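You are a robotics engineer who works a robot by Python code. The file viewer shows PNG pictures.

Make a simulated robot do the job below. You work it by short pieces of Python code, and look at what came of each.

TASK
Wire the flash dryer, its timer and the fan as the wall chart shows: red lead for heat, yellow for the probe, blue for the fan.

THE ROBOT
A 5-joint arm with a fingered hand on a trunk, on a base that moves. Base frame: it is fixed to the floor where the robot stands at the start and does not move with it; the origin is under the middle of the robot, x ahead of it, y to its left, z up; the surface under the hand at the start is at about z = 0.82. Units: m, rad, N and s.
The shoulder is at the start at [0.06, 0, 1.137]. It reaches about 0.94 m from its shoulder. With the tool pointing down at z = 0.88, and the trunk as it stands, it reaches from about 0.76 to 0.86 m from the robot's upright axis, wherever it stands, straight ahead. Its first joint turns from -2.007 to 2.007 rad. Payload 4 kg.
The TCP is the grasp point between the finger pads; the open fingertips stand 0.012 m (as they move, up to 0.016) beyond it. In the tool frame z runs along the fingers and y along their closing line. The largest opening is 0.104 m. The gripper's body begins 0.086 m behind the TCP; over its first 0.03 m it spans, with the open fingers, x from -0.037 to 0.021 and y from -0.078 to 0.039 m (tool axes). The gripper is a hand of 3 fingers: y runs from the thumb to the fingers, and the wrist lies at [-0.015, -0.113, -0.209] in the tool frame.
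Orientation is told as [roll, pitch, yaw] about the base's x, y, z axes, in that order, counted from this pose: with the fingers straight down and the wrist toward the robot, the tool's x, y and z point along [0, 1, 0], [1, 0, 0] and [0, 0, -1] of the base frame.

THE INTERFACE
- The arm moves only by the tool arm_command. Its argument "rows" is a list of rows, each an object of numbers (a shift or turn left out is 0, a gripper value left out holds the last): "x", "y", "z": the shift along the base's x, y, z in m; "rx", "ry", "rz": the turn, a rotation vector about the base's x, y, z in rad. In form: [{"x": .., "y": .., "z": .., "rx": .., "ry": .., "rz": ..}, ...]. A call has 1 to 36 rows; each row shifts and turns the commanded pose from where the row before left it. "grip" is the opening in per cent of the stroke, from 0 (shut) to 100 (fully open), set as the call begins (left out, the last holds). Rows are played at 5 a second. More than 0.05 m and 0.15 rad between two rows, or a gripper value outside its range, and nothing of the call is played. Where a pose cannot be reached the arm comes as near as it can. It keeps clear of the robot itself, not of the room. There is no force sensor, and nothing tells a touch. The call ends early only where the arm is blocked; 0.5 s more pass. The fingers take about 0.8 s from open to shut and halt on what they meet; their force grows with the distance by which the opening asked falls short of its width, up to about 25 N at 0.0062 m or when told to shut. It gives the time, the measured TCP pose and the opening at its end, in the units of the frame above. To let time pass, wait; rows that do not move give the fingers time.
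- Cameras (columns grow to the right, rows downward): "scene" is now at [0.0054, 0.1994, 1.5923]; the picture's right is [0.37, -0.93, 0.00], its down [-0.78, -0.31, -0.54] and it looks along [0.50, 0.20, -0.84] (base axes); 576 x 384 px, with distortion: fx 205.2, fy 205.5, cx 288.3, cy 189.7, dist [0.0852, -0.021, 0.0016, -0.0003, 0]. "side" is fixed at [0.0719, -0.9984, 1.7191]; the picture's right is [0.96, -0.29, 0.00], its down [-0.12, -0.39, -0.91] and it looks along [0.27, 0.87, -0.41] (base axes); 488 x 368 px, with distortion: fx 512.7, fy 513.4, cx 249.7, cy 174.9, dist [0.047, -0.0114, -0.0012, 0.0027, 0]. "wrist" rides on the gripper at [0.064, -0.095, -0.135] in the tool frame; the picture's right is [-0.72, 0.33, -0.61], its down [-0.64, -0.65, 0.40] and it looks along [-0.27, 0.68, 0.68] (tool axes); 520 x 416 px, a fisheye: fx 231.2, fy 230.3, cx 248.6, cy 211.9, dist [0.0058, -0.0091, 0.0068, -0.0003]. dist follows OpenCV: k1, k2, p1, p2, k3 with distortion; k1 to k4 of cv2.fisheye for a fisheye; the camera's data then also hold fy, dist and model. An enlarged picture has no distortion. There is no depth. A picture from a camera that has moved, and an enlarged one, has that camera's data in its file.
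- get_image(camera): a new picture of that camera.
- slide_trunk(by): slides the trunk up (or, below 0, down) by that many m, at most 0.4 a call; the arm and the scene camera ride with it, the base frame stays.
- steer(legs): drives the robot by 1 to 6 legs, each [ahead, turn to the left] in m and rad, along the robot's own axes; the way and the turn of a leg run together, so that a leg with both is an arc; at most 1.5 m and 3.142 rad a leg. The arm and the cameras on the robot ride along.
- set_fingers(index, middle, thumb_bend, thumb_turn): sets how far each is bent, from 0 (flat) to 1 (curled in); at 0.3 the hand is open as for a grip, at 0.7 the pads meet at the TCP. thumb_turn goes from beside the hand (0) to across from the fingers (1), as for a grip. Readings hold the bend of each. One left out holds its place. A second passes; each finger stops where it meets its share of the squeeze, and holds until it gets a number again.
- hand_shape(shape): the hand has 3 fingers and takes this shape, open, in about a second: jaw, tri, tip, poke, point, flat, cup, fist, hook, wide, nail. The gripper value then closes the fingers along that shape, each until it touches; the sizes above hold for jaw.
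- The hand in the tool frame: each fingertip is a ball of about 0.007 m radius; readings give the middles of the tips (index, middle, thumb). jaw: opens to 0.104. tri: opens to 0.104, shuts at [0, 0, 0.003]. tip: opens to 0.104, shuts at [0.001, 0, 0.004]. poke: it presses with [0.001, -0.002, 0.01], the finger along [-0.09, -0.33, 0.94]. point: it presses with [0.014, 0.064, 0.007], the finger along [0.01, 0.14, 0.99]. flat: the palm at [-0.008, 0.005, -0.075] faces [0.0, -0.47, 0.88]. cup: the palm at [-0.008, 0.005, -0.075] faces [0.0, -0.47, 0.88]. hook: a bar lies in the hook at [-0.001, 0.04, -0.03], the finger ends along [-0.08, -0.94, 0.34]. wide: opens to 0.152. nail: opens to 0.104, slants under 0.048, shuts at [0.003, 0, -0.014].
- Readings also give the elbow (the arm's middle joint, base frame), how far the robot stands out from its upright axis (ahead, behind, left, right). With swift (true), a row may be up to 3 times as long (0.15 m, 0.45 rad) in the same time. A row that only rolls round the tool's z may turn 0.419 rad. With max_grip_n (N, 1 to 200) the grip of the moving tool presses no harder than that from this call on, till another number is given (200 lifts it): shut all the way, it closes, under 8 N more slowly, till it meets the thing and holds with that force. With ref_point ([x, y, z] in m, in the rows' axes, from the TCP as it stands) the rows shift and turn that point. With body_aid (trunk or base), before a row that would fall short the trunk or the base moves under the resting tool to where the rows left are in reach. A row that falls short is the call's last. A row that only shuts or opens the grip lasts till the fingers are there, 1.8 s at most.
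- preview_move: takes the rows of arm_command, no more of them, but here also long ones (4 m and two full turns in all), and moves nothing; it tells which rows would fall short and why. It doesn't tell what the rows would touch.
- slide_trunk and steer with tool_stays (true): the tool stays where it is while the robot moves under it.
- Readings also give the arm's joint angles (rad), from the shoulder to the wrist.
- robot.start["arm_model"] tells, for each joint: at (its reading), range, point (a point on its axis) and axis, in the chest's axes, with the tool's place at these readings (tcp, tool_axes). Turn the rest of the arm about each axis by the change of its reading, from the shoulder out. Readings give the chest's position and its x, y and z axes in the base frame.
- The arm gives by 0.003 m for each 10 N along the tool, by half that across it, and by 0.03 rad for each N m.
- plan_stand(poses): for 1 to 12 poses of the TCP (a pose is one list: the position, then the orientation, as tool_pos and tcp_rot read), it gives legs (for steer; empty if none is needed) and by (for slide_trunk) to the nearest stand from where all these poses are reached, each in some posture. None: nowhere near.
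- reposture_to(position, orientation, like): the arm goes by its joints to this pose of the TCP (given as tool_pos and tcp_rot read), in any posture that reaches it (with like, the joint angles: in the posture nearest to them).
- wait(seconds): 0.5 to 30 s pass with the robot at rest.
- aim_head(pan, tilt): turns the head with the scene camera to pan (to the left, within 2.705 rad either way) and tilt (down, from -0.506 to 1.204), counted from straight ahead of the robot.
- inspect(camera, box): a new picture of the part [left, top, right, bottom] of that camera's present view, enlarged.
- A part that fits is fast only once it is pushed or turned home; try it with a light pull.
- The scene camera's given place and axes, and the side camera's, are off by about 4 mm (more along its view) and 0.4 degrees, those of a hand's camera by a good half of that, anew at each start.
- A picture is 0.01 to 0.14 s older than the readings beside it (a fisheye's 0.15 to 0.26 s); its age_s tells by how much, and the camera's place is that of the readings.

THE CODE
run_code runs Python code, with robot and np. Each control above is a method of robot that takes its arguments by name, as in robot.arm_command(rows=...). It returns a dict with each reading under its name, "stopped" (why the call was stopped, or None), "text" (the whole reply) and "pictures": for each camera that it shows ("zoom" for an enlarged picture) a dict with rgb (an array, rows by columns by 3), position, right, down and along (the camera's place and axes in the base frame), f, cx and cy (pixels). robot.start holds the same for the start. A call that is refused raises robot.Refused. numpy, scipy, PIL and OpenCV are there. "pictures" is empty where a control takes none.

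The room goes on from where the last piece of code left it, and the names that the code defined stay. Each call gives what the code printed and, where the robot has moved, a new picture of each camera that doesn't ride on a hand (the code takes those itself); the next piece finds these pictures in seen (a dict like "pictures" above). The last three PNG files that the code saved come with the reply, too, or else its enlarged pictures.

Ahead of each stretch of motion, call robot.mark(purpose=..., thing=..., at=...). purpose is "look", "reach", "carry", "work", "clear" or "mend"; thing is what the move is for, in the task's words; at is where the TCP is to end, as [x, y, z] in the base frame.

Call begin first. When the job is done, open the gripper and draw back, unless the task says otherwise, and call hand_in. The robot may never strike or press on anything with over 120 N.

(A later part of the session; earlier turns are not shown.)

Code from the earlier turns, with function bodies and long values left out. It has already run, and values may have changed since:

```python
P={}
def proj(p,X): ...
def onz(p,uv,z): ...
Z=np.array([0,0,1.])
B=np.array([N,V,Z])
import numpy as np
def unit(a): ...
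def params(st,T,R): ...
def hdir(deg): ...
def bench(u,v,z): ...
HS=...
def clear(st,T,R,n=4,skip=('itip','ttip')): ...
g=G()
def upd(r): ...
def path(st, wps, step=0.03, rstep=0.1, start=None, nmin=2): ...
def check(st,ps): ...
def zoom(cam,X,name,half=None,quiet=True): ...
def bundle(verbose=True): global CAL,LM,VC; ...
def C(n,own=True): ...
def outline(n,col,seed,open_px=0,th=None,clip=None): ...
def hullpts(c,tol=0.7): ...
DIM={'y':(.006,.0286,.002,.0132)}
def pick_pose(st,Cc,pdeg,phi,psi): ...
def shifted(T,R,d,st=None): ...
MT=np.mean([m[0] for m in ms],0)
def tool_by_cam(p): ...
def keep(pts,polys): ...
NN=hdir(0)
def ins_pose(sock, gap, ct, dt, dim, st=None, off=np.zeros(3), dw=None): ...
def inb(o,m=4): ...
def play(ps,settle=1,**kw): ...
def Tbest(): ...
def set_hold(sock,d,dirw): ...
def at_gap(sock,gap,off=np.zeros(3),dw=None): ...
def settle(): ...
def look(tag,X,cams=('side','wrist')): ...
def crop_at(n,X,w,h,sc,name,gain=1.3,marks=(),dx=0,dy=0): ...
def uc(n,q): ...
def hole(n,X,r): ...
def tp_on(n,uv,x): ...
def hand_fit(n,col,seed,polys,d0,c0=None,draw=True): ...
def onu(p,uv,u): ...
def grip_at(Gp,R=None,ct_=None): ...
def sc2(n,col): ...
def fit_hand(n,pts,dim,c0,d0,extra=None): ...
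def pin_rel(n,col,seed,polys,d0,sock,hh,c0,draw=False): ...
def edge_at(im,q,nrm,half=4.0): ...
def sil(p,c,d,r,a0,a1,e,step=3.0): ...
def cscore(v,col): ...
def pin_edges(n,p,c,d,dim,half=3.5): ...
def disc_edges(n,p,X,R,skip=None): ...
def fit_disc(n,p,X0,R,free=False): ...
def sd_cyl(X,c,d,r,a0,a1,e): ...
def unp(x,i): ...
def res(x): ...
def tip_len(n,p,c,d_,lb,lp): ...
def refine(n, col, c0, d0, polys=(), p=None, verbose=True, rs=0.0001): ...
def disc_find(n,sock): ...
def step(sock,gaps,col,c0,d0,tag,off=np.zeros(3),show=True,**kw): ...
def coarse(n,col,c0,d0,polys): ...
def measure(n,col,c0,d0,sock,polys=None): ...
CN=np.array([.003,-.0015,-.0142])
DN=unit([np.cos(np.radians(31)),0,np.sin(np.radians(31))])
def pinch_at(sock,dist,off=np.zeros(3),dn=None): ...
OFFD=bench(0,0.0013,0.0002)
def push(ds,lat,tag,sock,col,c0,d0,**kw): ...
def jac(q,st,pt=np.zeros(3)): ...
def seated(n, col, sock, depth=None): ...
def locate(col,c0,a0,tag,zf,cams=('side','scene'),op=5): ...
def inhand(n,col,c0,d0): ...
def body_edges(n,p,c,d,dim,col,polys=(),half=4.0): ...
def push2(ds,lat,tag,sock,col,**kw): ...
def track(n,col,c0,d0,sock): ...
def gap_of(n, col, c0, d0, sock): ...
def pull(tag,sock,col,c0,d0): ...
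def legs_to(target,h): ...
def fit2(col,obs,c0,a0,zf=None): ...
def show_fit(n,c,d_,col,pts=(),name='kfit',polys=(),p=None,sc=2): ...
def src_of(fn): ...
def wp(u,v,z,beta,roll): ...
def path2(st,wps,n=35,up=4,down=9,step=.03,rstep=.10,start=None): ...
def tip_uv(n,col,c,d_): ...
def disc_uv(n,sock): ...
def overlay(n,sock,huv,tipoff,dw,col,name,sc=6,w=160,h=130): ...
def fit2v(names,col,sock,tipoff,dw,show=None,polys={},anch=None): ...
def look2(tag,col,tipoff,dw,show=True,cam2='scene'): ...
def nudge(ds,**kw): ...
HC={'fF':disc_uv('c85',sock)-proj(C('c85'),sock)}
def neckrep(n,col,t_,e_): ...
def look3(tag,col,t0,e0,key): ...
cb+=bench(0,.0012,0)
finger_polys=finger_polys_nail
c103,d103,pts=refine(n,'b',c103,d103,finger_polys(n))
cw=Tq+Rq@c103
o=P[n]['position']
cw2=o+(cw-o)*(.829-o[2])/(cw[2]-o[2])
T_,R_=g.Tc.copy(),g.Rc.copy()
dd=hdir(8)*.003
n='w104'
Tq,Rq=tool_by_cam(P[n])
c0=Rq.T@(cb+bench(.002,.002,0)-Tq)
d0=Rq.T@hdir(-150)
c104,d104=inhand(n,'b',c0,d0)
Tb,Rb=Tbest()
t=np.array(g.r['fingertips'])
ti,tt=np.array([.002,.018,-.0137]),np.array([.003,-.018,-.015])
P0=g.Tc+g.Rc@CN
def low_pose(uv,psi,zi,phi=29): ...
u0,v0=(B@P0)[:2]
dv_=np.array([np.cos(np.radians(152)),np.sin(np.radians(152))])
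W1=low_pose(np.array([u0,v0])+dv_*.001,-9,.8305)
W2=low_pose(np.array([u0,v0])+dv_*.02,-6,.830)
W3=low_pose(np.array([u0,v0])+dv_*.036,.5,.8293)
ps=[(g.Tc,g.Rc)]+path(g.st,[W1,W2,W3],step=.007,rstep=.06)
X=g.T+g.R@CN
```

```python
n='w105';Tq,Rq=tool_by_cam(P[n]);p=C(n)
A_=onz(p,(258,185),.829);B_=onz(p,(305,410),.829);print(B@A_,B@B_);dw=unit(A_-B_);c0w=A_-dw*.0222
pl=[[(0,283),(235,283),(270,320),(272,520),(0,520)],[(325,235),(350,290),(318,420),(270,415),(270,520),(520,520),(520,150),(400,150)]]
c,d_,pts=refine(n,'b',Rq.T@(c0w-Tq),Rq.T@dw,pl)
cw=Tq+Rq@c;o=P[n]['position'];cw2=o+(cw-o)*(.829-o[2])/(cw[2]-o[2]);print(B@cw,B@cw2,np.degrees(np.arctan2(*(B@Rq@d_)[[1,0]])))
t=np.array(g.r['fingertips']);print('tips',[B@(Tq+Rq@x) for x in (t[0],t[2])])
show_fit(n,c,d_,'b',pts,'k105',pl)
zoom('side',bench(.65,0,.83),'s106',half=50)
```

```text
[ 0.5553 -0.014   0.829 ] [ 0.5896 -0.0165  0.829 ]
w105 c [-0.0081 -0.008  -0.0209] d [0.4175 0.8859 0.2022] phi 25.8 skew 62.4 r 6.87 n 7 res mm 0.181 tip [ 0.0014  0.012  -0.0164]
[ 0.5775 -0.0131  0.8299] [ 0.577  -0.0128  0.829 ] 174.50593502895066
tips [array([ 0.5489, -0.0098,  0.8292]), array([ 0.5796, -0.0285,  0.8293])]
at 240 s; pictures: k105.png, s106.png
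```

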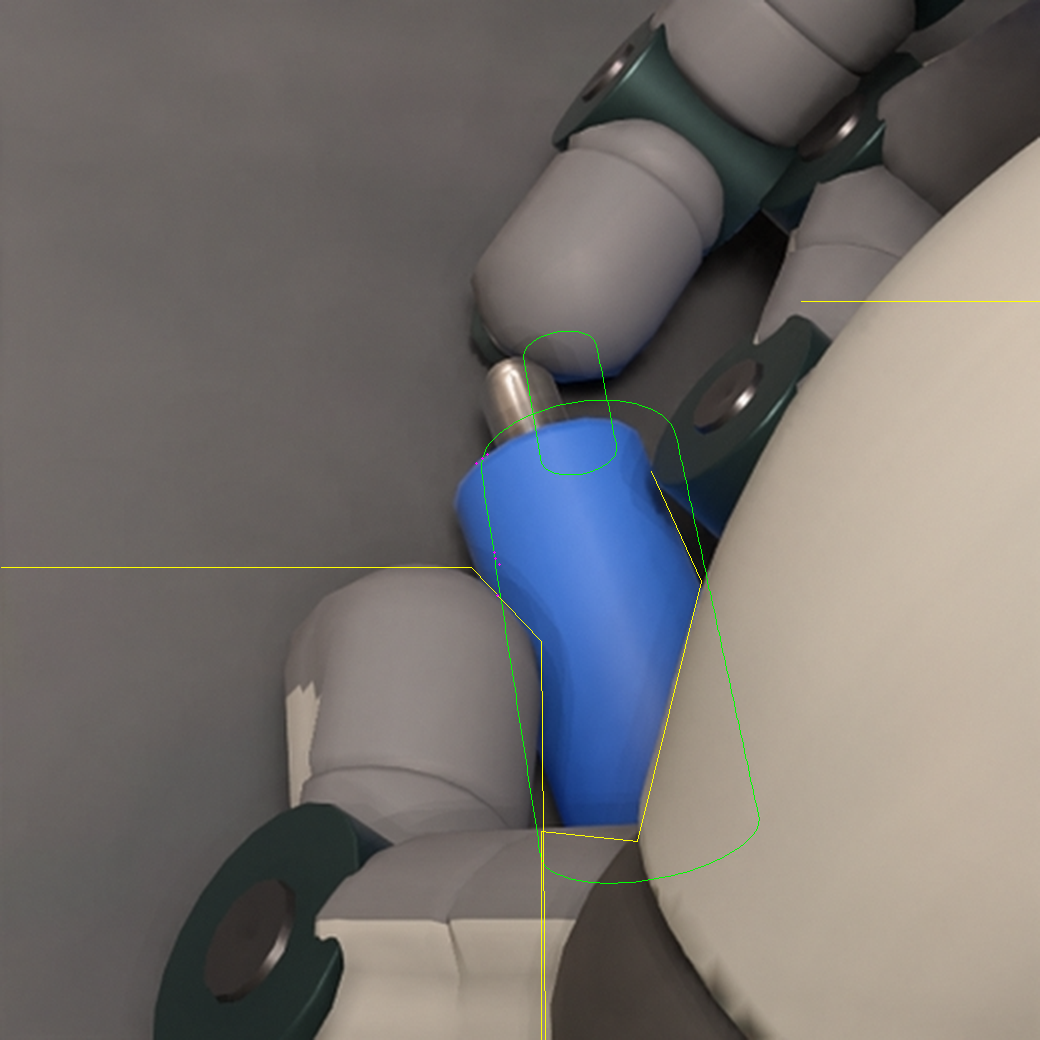

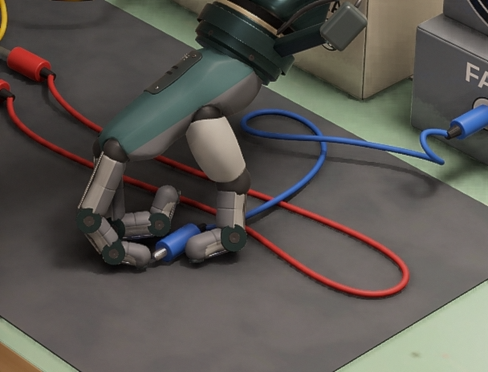

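```python
n='w105';p=C(n)
A_=onz(p,(256,183),.829);dw=hdir(-171);c0w=A_-dw*.0225
pl=[[(0,283),(235,283),(272,318),(275,520),(0,520)],[(335,262),(352,285),(322,410),(270,410),(270,520),(520,520),(520,150),(400,150)]]
o_=keep(inb(hullpts(outline(n,'b',(290,280),7))),pl)
c,d_=Rq.T@(c0w-Tq),Rq.T@dw
for _ in range(2): c,d_,pts=refine(n,'b',c,d_,pl)
cw=Tq+Rq@c;o=P[n]['position'];cw2=o+(cw-o)*(.829-o[2])/(cw[2]-o[2]);print(B@cw,B@cw2,np.degrees(np.arctan2(*(B@Rq@d_)[[1,0]])))
show_fit(n,c,d_,'b',pts,'k105',pl)
for uv in [(100,170),(150,188),(262,236),(300,268),(340,290),(380,293),(405,275),(350,226),(280,203)]: print((B@onz(C('s106'),uv,.8247)).round(4),end=' ')
print()
for uv in [(213,226),(250,212),(280,200),(310,178),(323,150)]: print((B@onz(C('s106'),uv,.829)).round(4),end=' ')
print()
for k in ('tIP','mDIP','mPIP','iDIP'): print(k,(B@(Tq+Rq@np.array(HS[k][0]))).round(4))
print('side plug', B@onz(C('s105'),(216,204),.829), B@onz(C('s105'),(340,128),.829))
```

```text
w105 c [-0.0086 -0.0092 -0.0217] d [0.5779 0.7693 0.2722] phi 25.2 skew 50.3 r 6.74 n 67 res mm 0.056 tip [ 0.0045  0.0081 -0.0155]
w105 c [-0.0089 -0.0088 -0.0207] d [0.5484 0.791  0.2715] phi 26.3 skew 52.3 r 6.85 n 74 res mm 0.02 tip [ 0.0035  0.009  -0.0146]
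[ 0.5785 -0.0131  0.8293] [ 0.5783 -0.0129  0.829 ] -175.4026037354749
[0.6003 0.0836 0.8247] [0.6102 0.0464 0.8247] [ 0.6254 -0.0395  0.8247] [ 0.6181 -0.079   0.8247] [ 0.6196 -0.1109  0.8247] [ 0.6354 -0.129   0.8247] [ 0.6609 -0.1266  0.8247] [ 0.6749 -0.0685  0.8247] [ 0.6606 -0.0213  0.8247] 
[ 0.6055 -0.0158  0.829 ] [ 0.6342 -0.0202  0.829 ] [ 0.6583 -0.0233  0.829 ] [ 0.6913 -0.0184  0.829 ] [ 0.7224 -0.001   0.829 ] 
tIP [ 0.5977 -0.0352  0.8352]
mDIP [0.5743 0.0002 0.8408]
mPIP [0.5517 0.0186 0.8403]
iDIP [ 0.5429 -0.0003  0.838 ]
side plug [ 0.5549 -0.0161  0.829 ] [ 0.601  -0.0128  0.829 ]
at 240 s; pictures: k105.png
```

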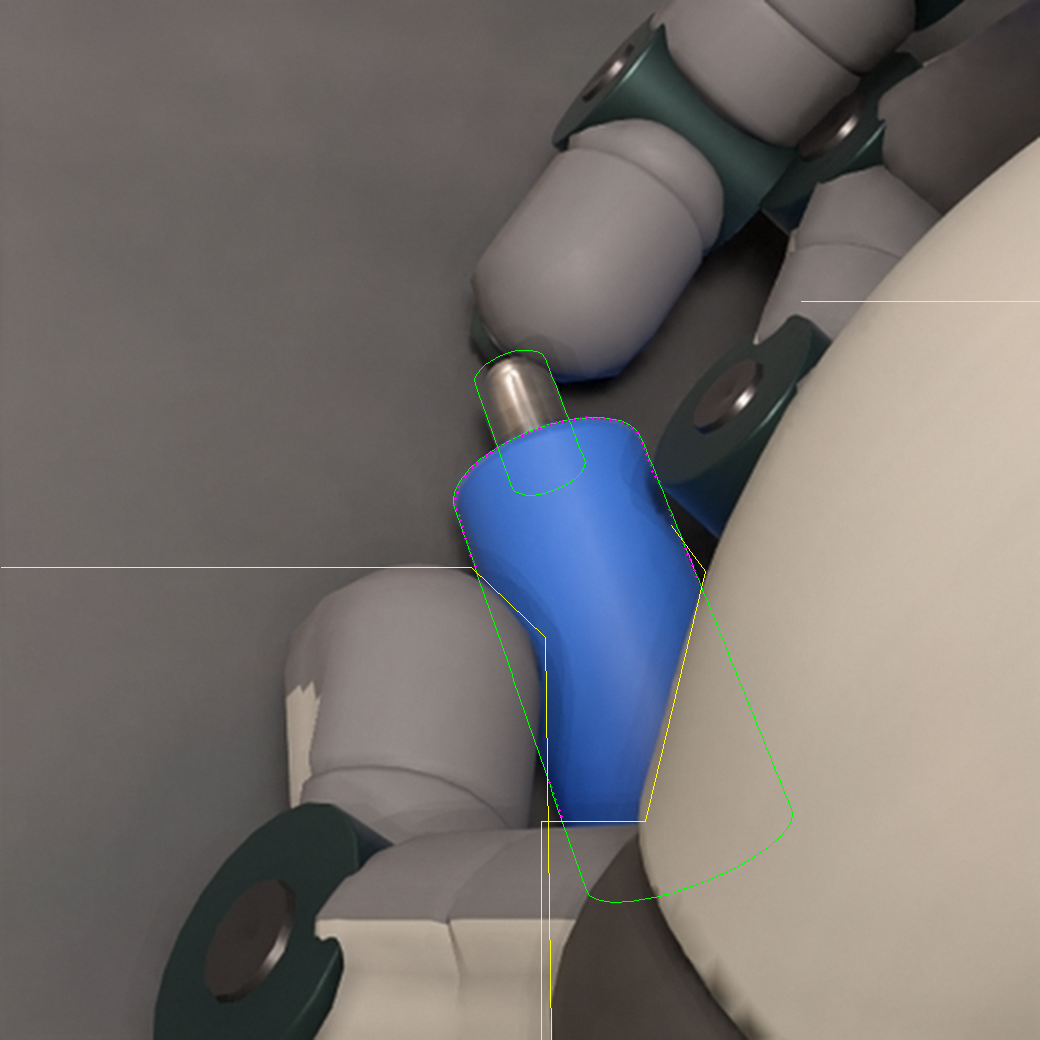

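```python
cw2=np.array(cw2);offT=B@(Tq-g.Tc);print(offT)
ti,tt=np.array([.0015,.024,-.0128]),np.array([.0025,-.024,-.0155])
tgt=(B@cw2)[:2]-offT[:2]+np.array([-.0008,.0011])+.0005*np.array([1,0])   # CN lies 1.5 mm to the thumb's side of the open tips' middle
tgt=(B@cw2)[:2]-offT[:2]+.0015*np.array([np.cos(np.radians(-36)),np.sin(np.radians(-36))])-.0005*np.array([np.cos(np.radians(54)),np.sin(np.radians(54))])
W=low_pose(tgt,-4.5,.8300)
print('tips then',[(B@(W[0]+W[1]@x)+offT).round(4) for x in (ti,tt)])
ps=[(g.Tc,g.Rc)]+path(g.st,[W],step=.006,rstep=.05);print(len(ps))
play(ps,settle=0,grip=34)
print(g.r['fingertips'],g.r['gripper_width'])
settle();X=g.T+g.R@CN
zoom('wrist',X,'w107',half=48);zoom('side',X,'s107',half=20)
```

```text
[ 0.0011 -0.0003 -0.0007]
-4.5 -125.0 tips 0.83 0.8366 [(0.008, 'iDIP', 'table'), (0.0094, 'tIP', 'table'), (0.01, 'mPIP', 'table')]
tips then [array([0.5589, 0.0008, 0.8293]), array([ 0.5982, -0.0262,  0.8359])]
5
t 241.4 stopped None | tcp(bench) [ 0.5744 -0.0164  0.8204] w 0.0366 tips [[0.0028, 0.0251, -0.0145], [-0.0092, -0.0041, -0.0473], [0.0017, -0.0263, -0.0156]] bend [0.67, 0.93, 0.45, 1.0] q [-0.257, 1.033, 0.0, 1.515, 0.0, 1.318, -2.334] chestz 1.1366
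  off the aim: pos [-0.0009  0.0008  0.0004] rot [ 0.0006 -0.0046  0.0003]
[[0.0028, 0.0251, -0.0145], [-0.0092, -0.0041, -0.0473], [0.0017, -0.0263, -0.0156]] 0.0366
at 242 s; pictures: scene, side, w107.png, s107.png
```

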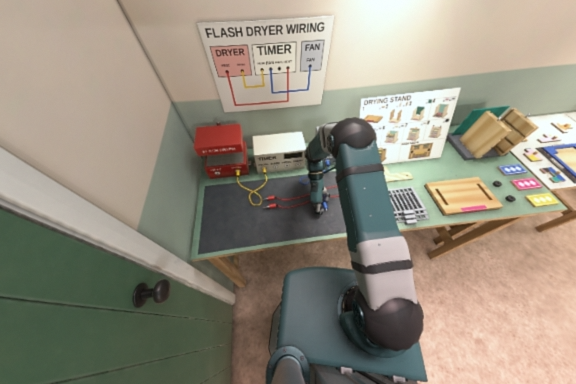

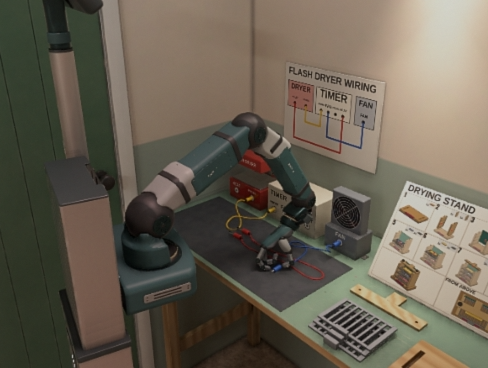

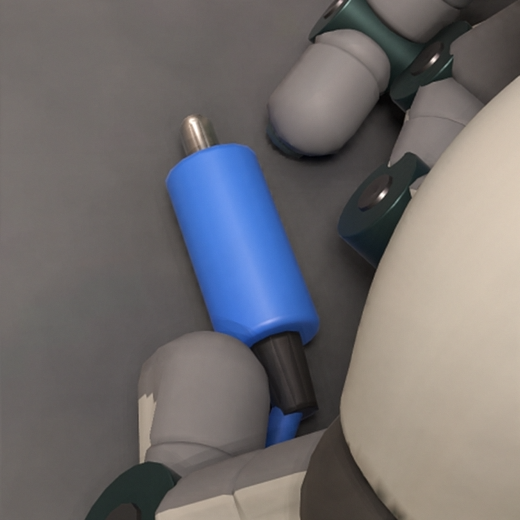

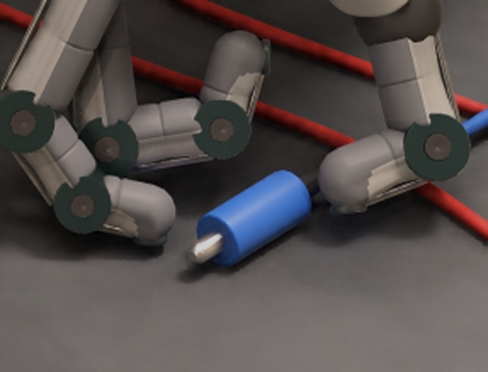

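```python
n='w107';Tq,Rq=tool_by_cam(P[n]);c107,d107=inhand(n,'b',Rq.T@(cw2-Tq),Rq.T@hdir(-175))
cw=Tq+Rq@c107;dw=Rq@d107;t=np.array(g.r['fingertips']);lw=unit(np.cross(Z,dw))
print(B@cw,[(round((Tq+Rq@x-cw)@dw*1000,1),round((Tq+Rq@x-cw)@lw*1000,1),round((Tq+Rq@x)[2],4)) for x in (t[0],t[2])])
```

```text
w107 c [ 0.0009 -0.001  -0.0109] d [0.5742 0.7763 0.26  ] phi 24.4 skew 50.9 r 6.86 n 158 res mm 0.01 tip [ 0.0138  0.0165 -0.005 ]
  deeper -2.7 ahead -0.0 tips to axis [16.7, 15.8] world dir [-0.9975 -0.069  -0.0148]
[ 0.5775 -0.0131  0.8304] [(np.float64(20.4), np.float64(-16.6), np.float64(0.8323)), (np.float64(-20.4), np.float64(14.4), np.float64(0.837))]
at 242 s; pictures: none, as the robot has not moved
```

```python
P0=B@(g.Tc+g.Rc@CN)
ti,tt=np.array([.0028,.021,-.0142]),np.array([.002,-.022,-.0152]);Wa=low_pose(P0[:2]+[-.001,0],-3.2,.8294)
ti,tt=np.array([.003,.017,-.014]),np.array([.002,-.018,-.0148]);Wb=low_pose(P0[:2]+[-.0015,.0005],-2,.8293)
ti,tt=np.array([.003,.014,-.014]),np.array([.002,-.015,-.0146]);Wc=low_pose(P0[:2]+[-.003,.0015],-.8,.8292);Wd=low_pose(P0[:2]+[-.005,.003],.5,.8291)
play([Wa,Wb,Wc,Wd],settle=1,grip=0,max_grip_n=4);settle()
print(g.r['fingertips'],g.r['gripper_width'])
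X=g.T+g.R@CN
zoom('wrist',X,'w108',half=44);zoom('side',X,'s108',half=16)
n='w108';Tq,Rq=tool_by_cam(P[n])
try:
    c108,d108=inhand(n,'b',CN+DN*.001,unit(DN+[0,.3,0]));print(B@(Tq+Rq@c108));t=np.array(g.r['fingertips']);print('tips',[B@(Tq+Rq@x) for x in (t[0],t[2])])
except Exception as e: print(e)
```

```text
-3.2 -124.2 tips 0.8294 0.8323 [(0.0054, 'tIP', 'table'), (0.0055, 'iDIP', 'table'), (0.0075, 'mPIP', 'table')]
-2 -123.4 tips 0.8293 0.8307 [(0.004, 'tIP', 'table'), (0.0055, 'iDIP', 'table'), (0.0076, 'mPIP', 'table')]
-0.8 -122.6 tips 0.8292 0.8296 [(0.0027, 'tIP', 'table'), (0.0055, 'iDIP', 'table'), (0.0078, 'mPIP', 'table')]
0.5 -121.7 tips 0.8293 0.8291 [(0.0017, 'tIP', 'table'), (0.006, 'iDIP', 'table'), (0.0083, 'mPIP', 'table')]
t 243.4 stopped None | tcp(bench) [ 0.57   -0.0131  0.8165] w 0.0224 tips [[0.0022, 0.0166, -0.0143], [-0.0085, -0.0031, -0.0517], [0.0022, -0.0214, -0.016]] bend [0.73, 0.96, 0.5, 1.0] q [-0.262, 1.079, 0.0, 1.47, 0.0, 1.396, -2.402] chestz 1.1366
  off the aim: pos [0.0005 0.0006 0.001 ] rot [ 0.0006 -0.0012 -0.004 ]
[[0.003, 0.0144, -0.0137], [-0.0092, -0.0026, -0.0535], [0.0017, -0.0179, -0.0138]] 0.0186
w108 c [ 0.0053  0.0008 -0.0123] d [0.6968 0.5728 0.4317] phi 31.8 skew 34.9 r 6.92 n 165 res mm 0.014 tip [ 0.0209  0.0137 -0.0026]
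  deeper 0.2 ahead 4.1 tips to axis [12.7, 13.1] world dir [-0.9195 -0.3914 -0.0361]
[ 0.5711 -0.0112  0.8289]
tips [array([ 0.5609, -0.0018,  0.8291]), array([ 0.589 , -0.0178,  0.8284])]
at 244 s; pictures: scene, side, w108.png, s108.png
```

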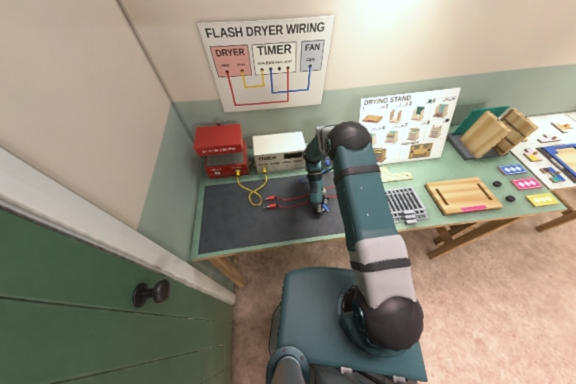

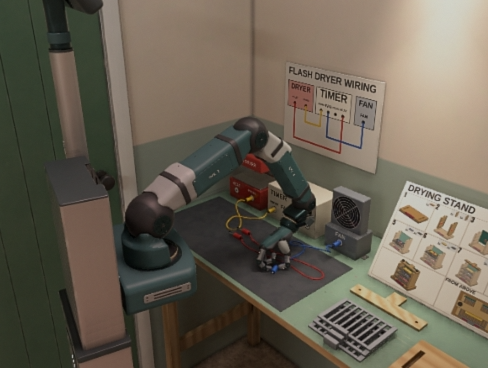

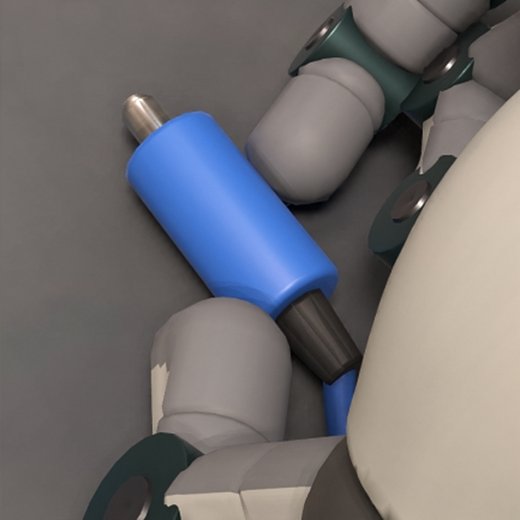

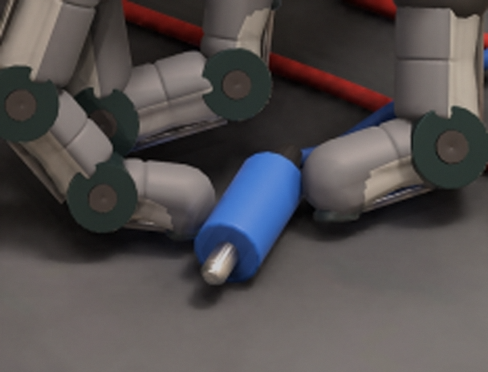

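```python
T_,R_=g.Tc.copy(),g.Rc.copy();dd=hdir(-140)*.0042+np.array([0,0,.0003])
play([shifted(T_,R_,dd*.5),shifted(T_,R_,dd)],settle=0,grip=21.5)
upd(robot.arm_command(rows=[dict(x=0.,y=0.,z=0.)],grip=0,max_grip_n=6));settle()
print(g.r['fingertips'],g.r['gripper_width'])
X=g.T+g.R@CN
zoom('wrist',X,'w109',half=44);zoom('side',X,'s109',half=16)
n='w109';Tq,Rq=tool_by_cam(P[n])
try:
    c109,d109=inhand(n,'b',CN+DN*.001,unit(DN+[0,.3,0]));print(B@(Tq+Rq@c109));t=np.array(g.r['fingertips']);print('tips',[B@(Tq+Rq@x) for x in (t[0],t[2])])
except Exception as e: print(e)
```

```text
t 244.7 stopped None | tcp(bench) [ 0.5647 -0.0163  0.8156] w 0.0227 tips [[0.0028, 0.0169, -0.014], [-0.0094, -0.0043, -0.0516], [0.0023, -0.0199, -0.0155]] bend [0.72, 0.96, 0.5, 1.0] q [-0.255, 1.072, 0.0, 1.489, 0.0, 1.386, -2.407] chestz 1.1366
  off the aim: pos [-0.0016  0.0001 -0.0002] rot [ 0.0009 -0.0026  0.002 ]
[[0.004, 0.0126, -0.0155], [-0.0081, -0.0036, -0.0525], [0.0029, -0.0144, -0.0146]] 0.0121
w109 c [ 0.0081  0.0016 -0.0107] d [0.8549 0.2373 0.4613] phi 28.3 skew 13.7 r 6.89 n 157 res mm 0.01 tip [ 0.0274  0.0069 -0.0003]
  deeper -1.6 ahead 6.6 tips to axis [12.3, 14.0] world dir [-0.716  -0.698   0.0111]
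[ 0.5639 -0.0161  0.829 ]
tips [array([ 0.5577, -0.0052,  0.8313]), array([ 0.5809, -0.019 ,  0.8298])]
at 246 s; pictures: scene, side, w109.png, s109.png
```

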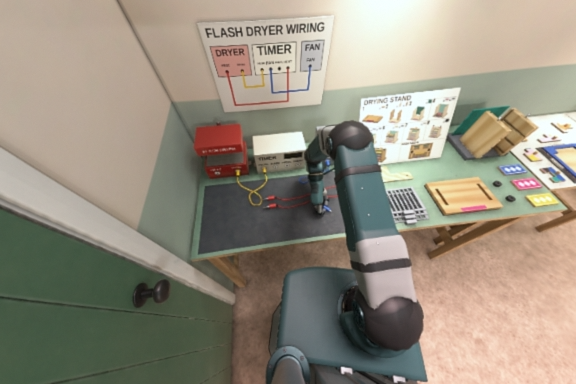

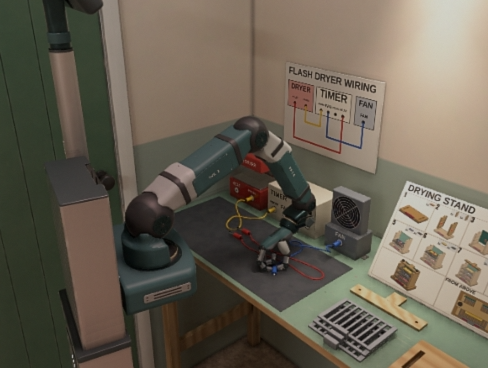

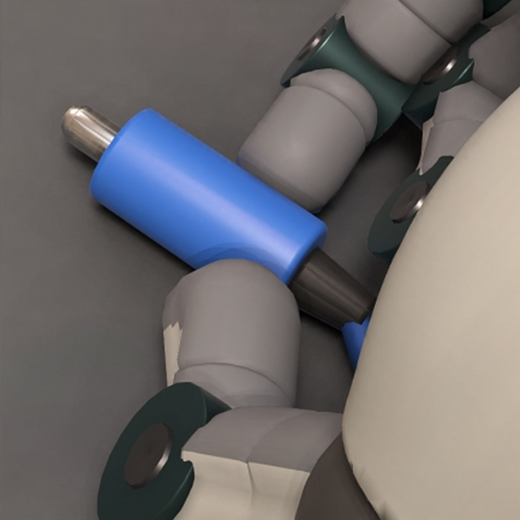

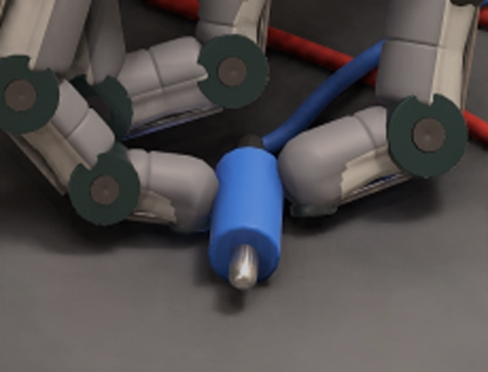

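```python
sock=LM['tF']
robot.mark(purpose='carry',thing='blue lead, plug for the timer',at=[float(x) for x in sock-.03*NN])
T_,R_=g.Tc.copy(),g.Rc.copy()
play([shifted(T_,R_,np.array([0,0,z_])) for z_ in (.002,.005,.010,.017,.026,.036,.045)],settle=0);settle()
X=g.T+g.R@c109
zoom('wrist',X,'w110',half=44);zoom('side',X,'s110',half=40)
print(g.r['fingertips'],g.r['gripper_width'])
c110,d110=inhand('w110','b',c109,d109)
```

```text
t 248.4 stopped None | tcp(bench) [ 0.5641 -0.0149  0.8629] w 0.0119 tips [[0.004, 0.0126, -0.0155], [-0.0081, -0.0036, -0.0525], [0.0021, -0.0144, -0.0163]] bend [0.74, 0.97, 0.5, 1.0] q [-0.257, 0.965, 0.0, 1.538, 0.0, 1.442, -2.407] chestz 1.1366
  off the aim: pos [-0.0021  0.0015  0.0021] rot [ 0.0009 -0.0026  0.002 ]
[[0.004, 0.0126, -0.0155], [-0.0081, -0.0036, -0.0525], [0.0021, -0.0144, -0.0163]] 0.0119
w110 c [ 0.0076  0.0028 -0.0089] d [0.8723 0.183  0.4535] phi 27.5 skew 10.5 r 6.94 n 158 res mm 0.013 tip [0.0273 0.0069 0.0014]
  deeper -4.0 ahead 7.8 tips to axis [11.6, 15.9] world dir [-0.6758 -0.7366  0.0258]
at 249 s; pictures: scene, side, w110.png, s110.png
```

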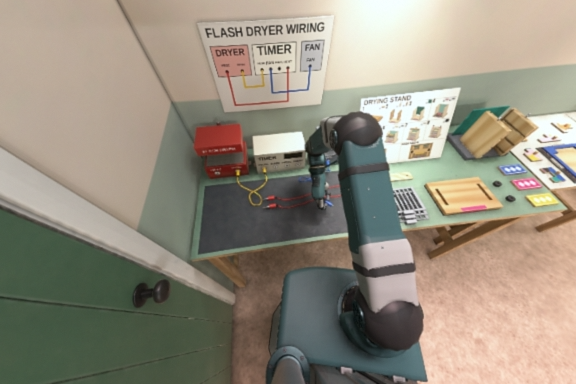

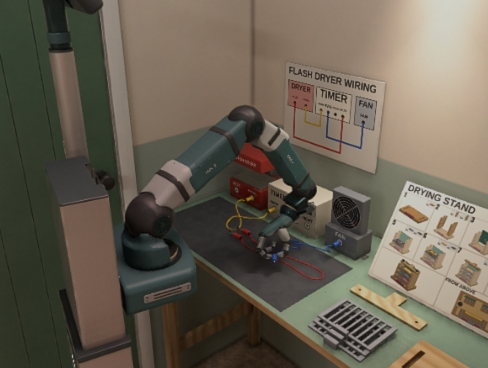

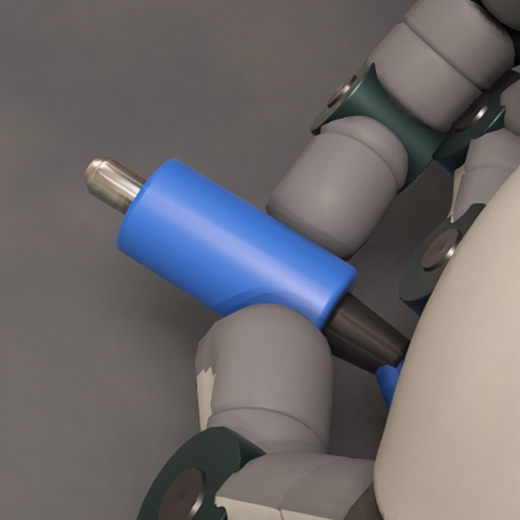

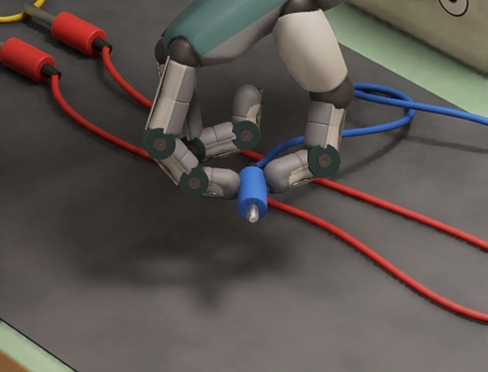

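```python
n='w110';c,d_,pts=refine(n,'b',c110,d110,finger_polys(n));show_fit(n,c,d_,'b',pts,'k110',finger_polys(n))
c2,d2,pts2=refine(n,'b',c110-unit(c110-MT)*.003,d110,finger_polys(n))
zoom('side',g.T+g.R@c110,'s111',half=12);zoom('wrist',g.T+g.R@c110,'w111',half=36)
n='w111';c3,d3,pts3=refine(n,'b',c2,d2,finger_polys(n))
```

```text
w110 c [ 0.0079  0.002  -0.0099] d [0.8635 0.1937 0.4657] phi 28.3 skew 11.2 r 6.89 n 155 res mm 0.012 tip [0.0274 0.0064 0.0006]
w110 c [ 0.0079  0.0019 -0.0101] d [0.8622 0.1953 0.4674] phi 28.5 skew 11.3 r 6.89 n 154 res mm 0.01 tip [0.0274 0.0063 0.0005]
w111 c [ 0.008   0.0018 -0.0102] d [0.8575 0.2009 0.4736] phi 28.9 skew 11.6 r 6.88 n 193 res mm 0.009 tip [0.0273 0.0063 0.0005]
at 249 s; pictures: k110.png, s111.png, w111.png
```

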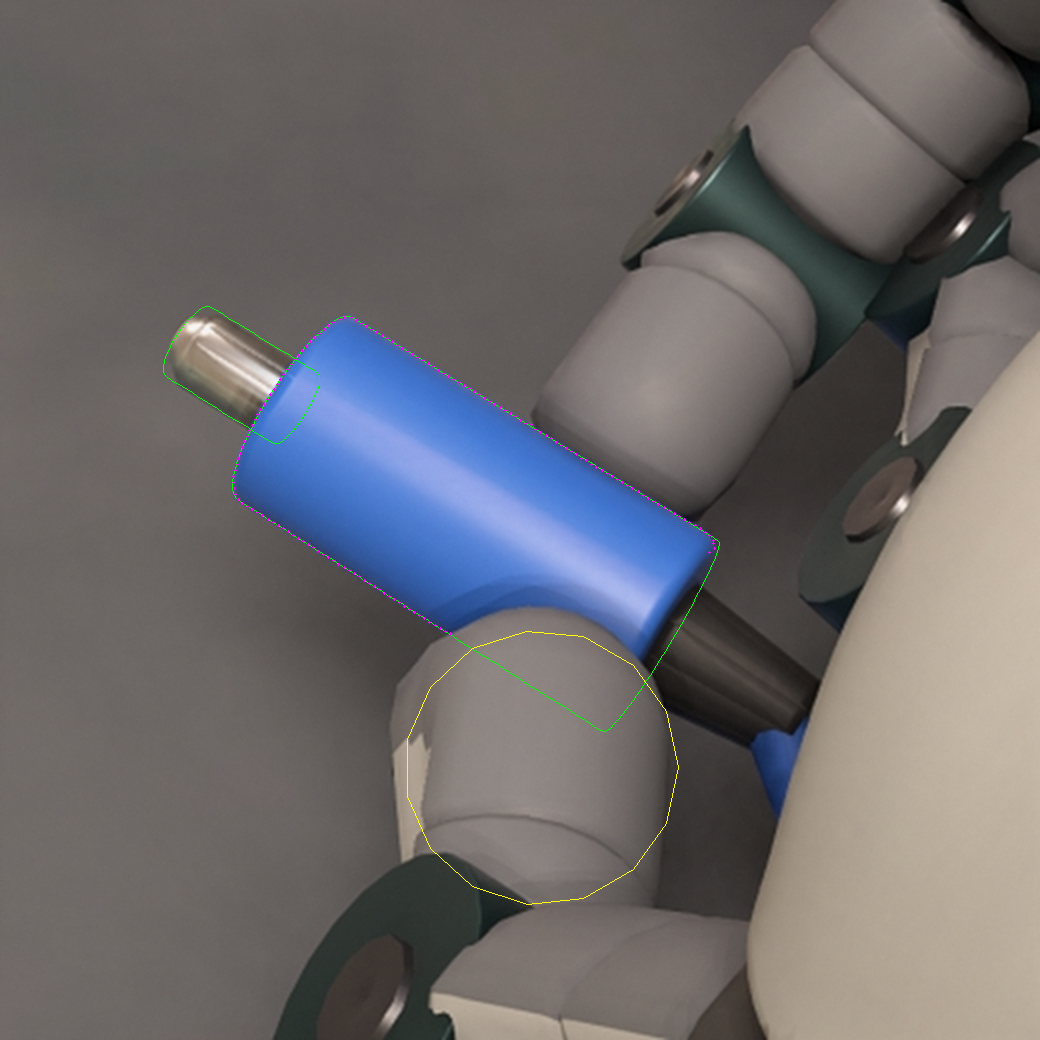

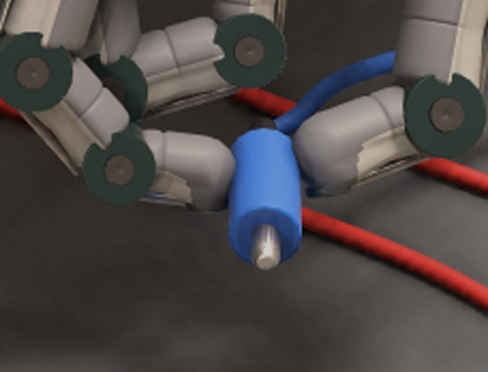

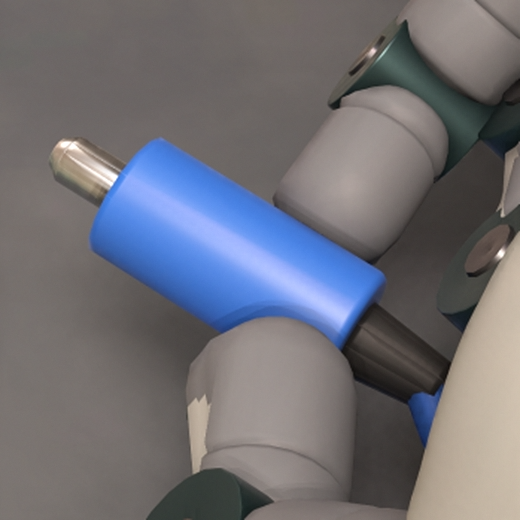

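```python
_refine1=refine
def refine(n,col,c0,d0,polys=(),p=None,verbose=True,rs=.0001):
    for _ in range(2): c0,d0,_p=_refine1(n,col,c0,d0,polys,p,False,rs)
    return _refine1(n,col,c0,d0,polys,p,verbose,rs)
c111,d111,_=refine('w111','b',c3,d3,finger_polys('w111'))
dguess=unit(d111+[0,-.06,0])
for dd_ in (d111,dguess,unit([.87,0,.48])):
    Te,Re=ins_pose(sock,-.0086,c111,dd_,DIM['b'],off=OFFD);print(np.round(params(g.st,Te,Re),2),'psi',round(np.degrees(np.arcsin((B@Re)[2,1])),1),clear(g.st,Te,Re,4))
Tp,Rp=ins_pose(sock,.013,c111,dguess,DIM['b'],off=OFFD)
Tm,Rm=ins_pose(sock,.036,c111,dguess,DIM['b'],off=OFFD+bench(0,-.008,.008))
wps=[wp(.575,-.005,.905,3.72,-2.05),wp(.61,.03,.922,3.2,-.3),wp(.675,.105,.905,2.8,1.45),(Tm,Rm),(Tp,Rp)]
ps=path(g.st,wps,step=.03,rstep=.125);check(g.st,ps)
for T_,R_ in ps[::5]+[ps[-1]]: print((B@T_).round(3),(B@R_@d111).round(2),clear(g.st,T_,R_,1))
```

```text
w111 c [ 0.008   0.0019 -0.0101] d [0.855  0.2036 0.477 ] phi 29.2 skew 11.7 r 6.89 n 193 res mm 0.008 tip [0.0272 0.0064 0.0006]
[0.65 2.6  1.98 0.  ] psi -42.9 [(0.0041, 'iPIP', 'timer'), (0.0095, 'iDIP', 'timer'), (0.0104, 'iPIP', 'table'), (0.0132, 'mPIP', 'table')]
[0.66 2.63 2.03 0.  ] psi -44.4 [(0.0069, 'iPIP', 'timer'), (0.0097, 'iPIP', 'table'), (0.0111, 'iDIP', 'timer'), (0.0137, 'mPIP', 'table')]
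[ 0.66  2.73  2.15 -0.  ] psi -46.6 [(0.0092, 'iPIP', 'table'), (0.0136, 'iPIP', 'timer'), (0.0148, 'tIP', 'timer'), (0.015, 'iDIP', 'timer')]
51 rows; least clearance (0.0094, 'iPIP', 'table') joint margins [1.4641 0.8152 0.4627 0.57   0.6133]
[ 0.567 -0.016  0.863] [-0.7  -0.71 -0.  ] [(0.0368, 'wrist', 'fantop')]
[ 0.571 -0.01   0.891] [-0.77 -0.63 -0.02] [(0.061, 'wrist', 'fantop')]
[ 0.579 -0.001  0.909] [-0.9  -0.42 -0.06] [(0.0852, 'iDIP', 'table')]
[0.588 0.009 0.916] [-0.98 -0.02 -0.19] [(0.0807, 'iPIP', 'table')]
[0.599 0.019 0.921] [-0.79  0.49 -0.37] [(0.0798, 'iPIP', 'table')]
[0.615 0.035 0.922] [-0.25  0.83 -0.5 ] [(0.0861, 'iPIP', 'table')]
[0.634 0.057 0.918] [ 0.38  0.81 -0.45] [(0.0905, 'iPIP', 'table')]
[0.659 0.086 0.91 ] [ 0.81  0.52 -0.29] [(0.084, 'iPIP', 'table')]
[0.69  0.124 0.895] [ 0.98  0.17 -0.12] [(0.0614, 'iPIP', 'table')]
[0.727 0.169 0.866] [ 1.   -0.04 -0.04] [(0.0223, 'iPIP', 'table')]
[0.758 0.183 0.853] [ 1.   -0.04 -0.04] [(0.0094, 'iPIP', 'table')]
[0.758 0.183 0.853] [ 1.   -0.04 -0.04] [(0.0094, 'iPIP', 'table')]
at 249 s; pictures: none, as the robot has not moved
```

```python
play(ps,settle=0);settle()
zoom('wrist',sock-.022*NN,'w112',half=44);zoom('side',bench(.73,.06,.85),'s112',half=60);zoom('scene',sock-.02*NN,'c112',half=12)
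print(g.r['fingertips'],g.r['gripper_width'])
```

```text
t 256.6 stopped None | tcp(bench) [0.6582 0.0877 0.9105] w 0.0109 tips [[0.0038, 0.0116, -0.0143], [-0.0081, -0.0036, -0.0525], [0.0028, -0.0142, -0.0153]] bend [0.74, 0.97, 0.5, 1.0] q [-0.318, 0.504, 0.0, 2.066, 0.0, 0.305, 1.15] chestz 1.1366
  off the aim: pos [-0.0008  0.0014  0.0002] rot [-0.0013  0.0043  0.0023]
t 260.0 stopped None | tcp(bench) [0.758  0.1841 0.8541] w 0.0095 tips [[0.0044, 0.01, -0.0126], [-0.0081, -0.0036, -0.0525], [0.0039, -0.0137, -0.0152]] bend [0.74, 0.97, 0.5, 1.0] q [-0.49, 0.801, 0.0, 1.881, 0.0, -0.045, 2.04] chestz 1.1366
  off the aim: pos [0.0002 0.0007 0.0008] rot [-0.0025  0.0034  0.0031]
[[0.0044, 0.01, -0.0126], [-0.0081, -0.0036, -0.0525], [0.0039, -0.0137, -0.0152]] 0.0095
at 260 s; pictures: scene, side, w112.png, s112.png, c112.png
```

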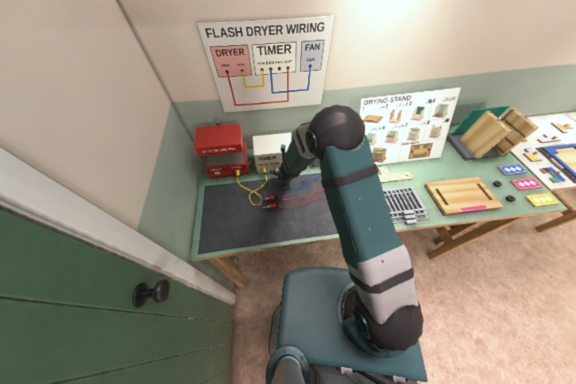

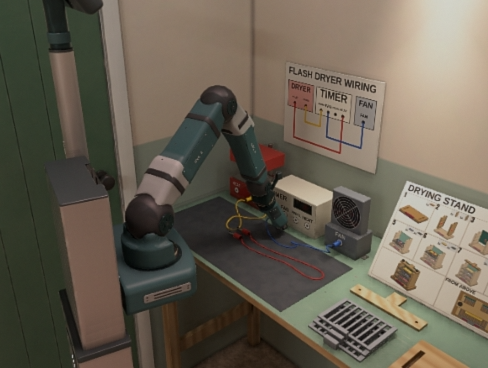

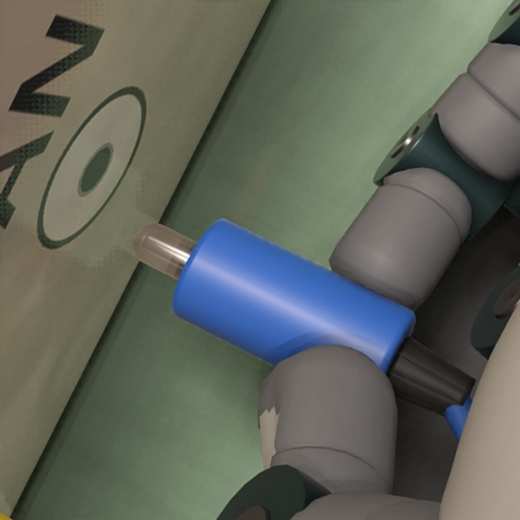

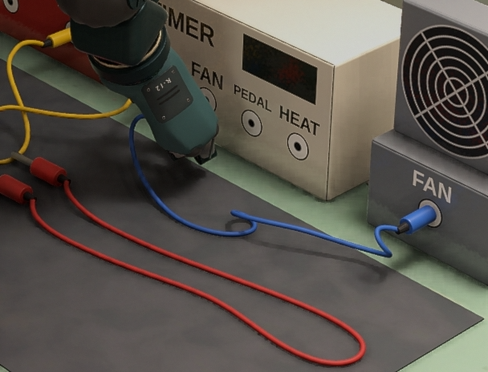

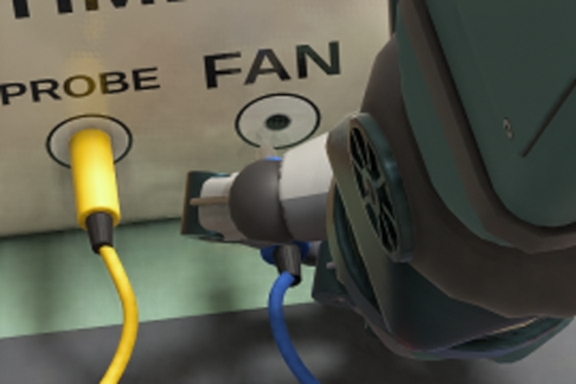

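```python
dd112,dw112,c112,d112=measure('w112','b',c111,unit(d111+[0,-.1,0]),sock)
HC['tF']=disc_uv('c112',sock)-proj(C('c112'),sock);print(HC)
t112,e112=fit2v(['w112','c112'],'b',sock,dd112,dw112,'k112c')
show_fit('w112',c112,d112,'b',name='k112w',polys=finger_polys('w112'))
```

```text
w112 c [ 0.0089  0.0002 -0.0092] d [0.8534 0.1135 0.5087] phi 30.8 skew 6.5 r 6.86 n 154 res mm 0.014 tip [0.0282 0.0028 0.0023]
  tip-hole mm by pose [-10.62   4.73   0.98] by disc size [-10.69   4.7    1.16] 80 | dir [0.999  0.0459 0.0026] | TCP-hole [-36.47  12.3   -7.97] | deeper -1.5 ahead 6.7
{'fF': array([0.2022, 0.6623]), 'tF': array([0.8113, 0.4672])}
two views: tip-hole mm [-10.62   4.74   0.92] front-panel [-19.21   4.35   0.9 ] dir [0.9989 0.0458 0.0017] r 6.86 {'w112': 154, 'c112': 15}
at 260 s; pictures: k112c.png, k112w.png
```

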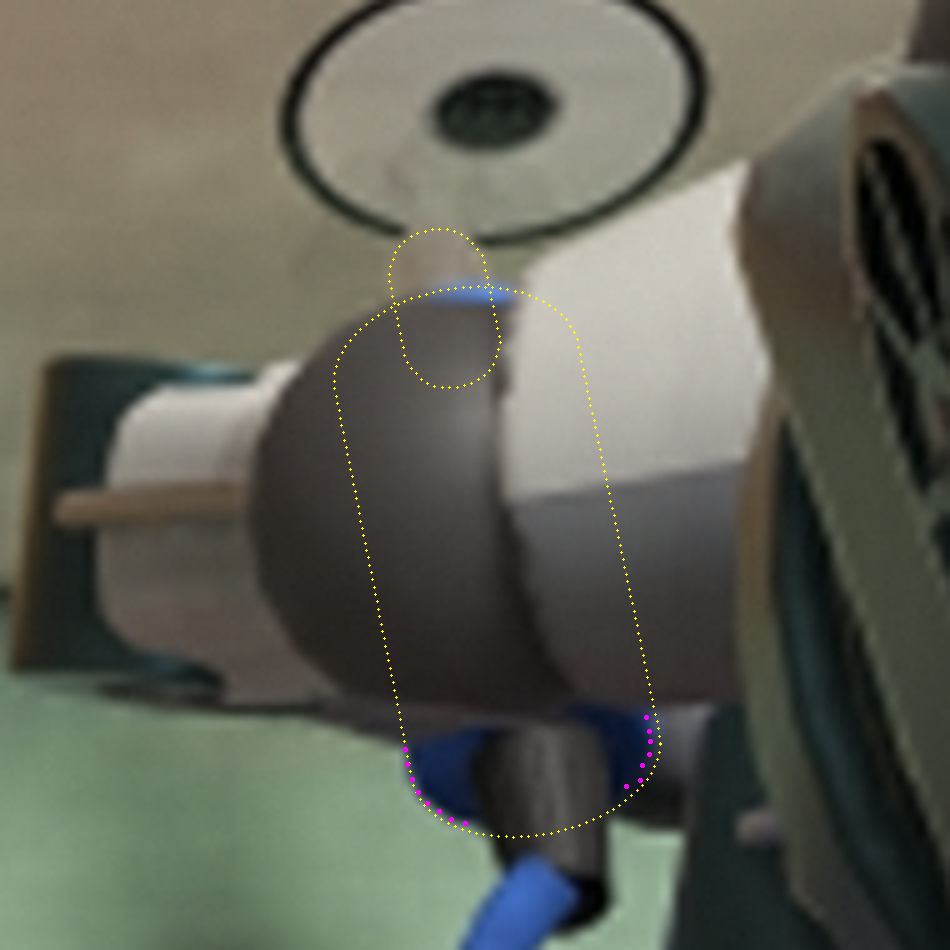

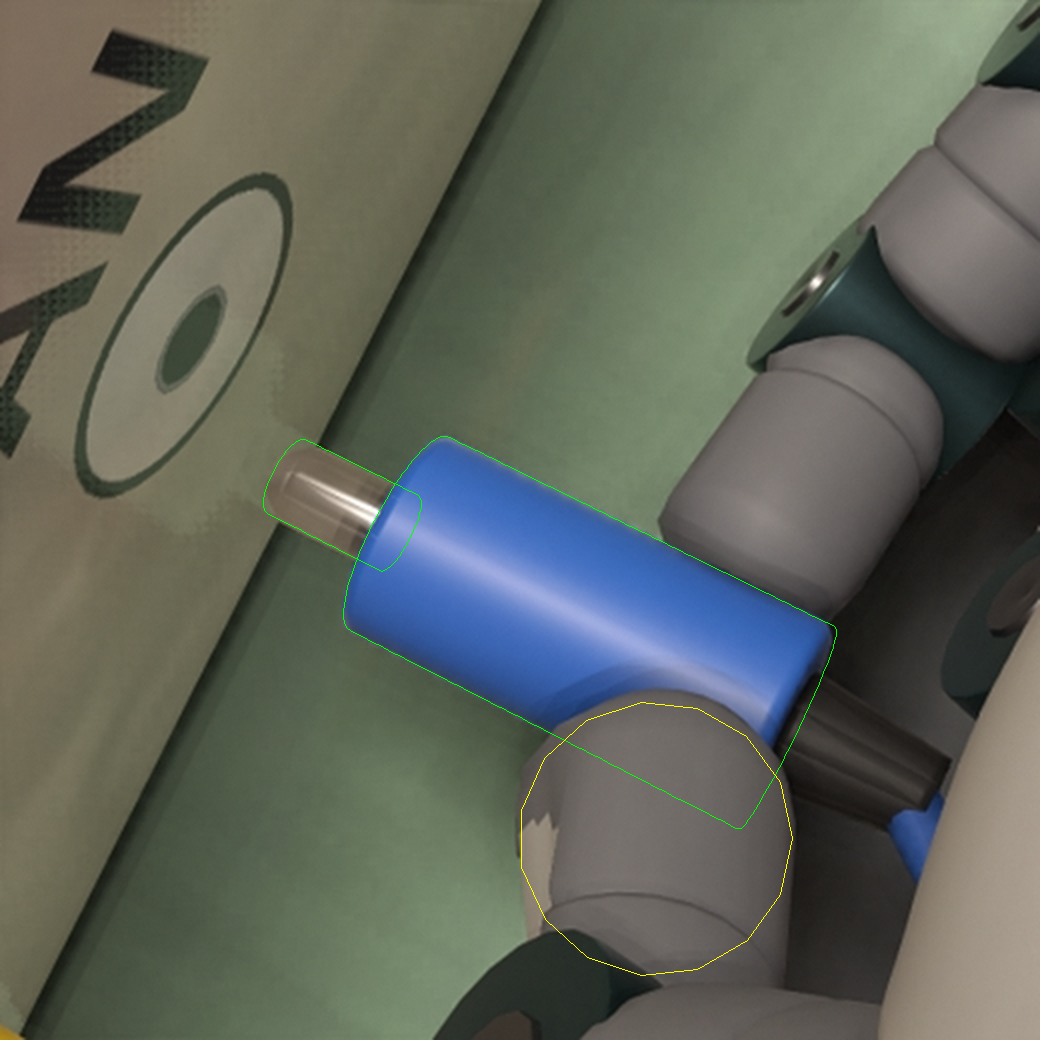

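```python
set_hold(sock,(dd112+t112)/2,dw112)
dd113,dw113,c113,d113=step(sock,[.008,.005,.003],'b',c112,d112,'113',off=bench(0,-.0005,-.0005),grip=0,max_grip_n=11)
zoom('scene',sock-.012*NN,'c113',half=12)
t113,e113=fit2v(['w113','c113'],'b',sock,dd113,dw113,'k113c',anch={'c113':proj(C('c113'),sock)+HC['tF']})
```

```text
t 261.3 stopped None | tcp(bench) [0.7655 0.1812 0.8514] w 0.0092 tips [[0.004, 0.0115, -0.0138], [-0.0079, -0.0032, -0.0575], [0.0041, -0.0133, -0.0153]] bend [0.74, 0.99, 0.5, 1.0] q [-0.485, 0.815, 0.0, 1.864, 0.0, -0.051, 2.089] chestz 1.1366
  off the aim: pos [-0.0002  0.0016 -0.0007] rot [-0.0008 -0.0039 -0.0005]
tips [[0.0032, 0.0115, -0.0142], [-0.0079, -0.0032, -0.0575], [0.0041, -0.0133, -0.0153]] w 0.0091
w113 c [ 0.0087  0.0001 -0.0093] d [0.8639 0.0894 0.4957] phi 29.8 skew 5.1 r 6.86 n 153 res mm 0.011 tip [0.0281 0.0021 0.0019]
  tip-hole mm by pose [-4.42  0.24  0.35] by disc size [-4.24  0.35 -0.13] 70 | dir [0.9995 0.0038 0.0332] | TCP-hole [-29.59   9.02  -9.1 ] | deeper -2.2 ahead 7.1
k113w crop origin 58 77 scale 4
two views: tip-hole mm [-4.28  0.37 -0.19] front-panel [-12.88   0.34  -0.47] dir [0.9995 0.0041 0.0317] r 6.88 {'w113': 154, 'c113': 14}
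at 262 s; pictures: scene, side, k113w.png, c113.png, k113c.png
```

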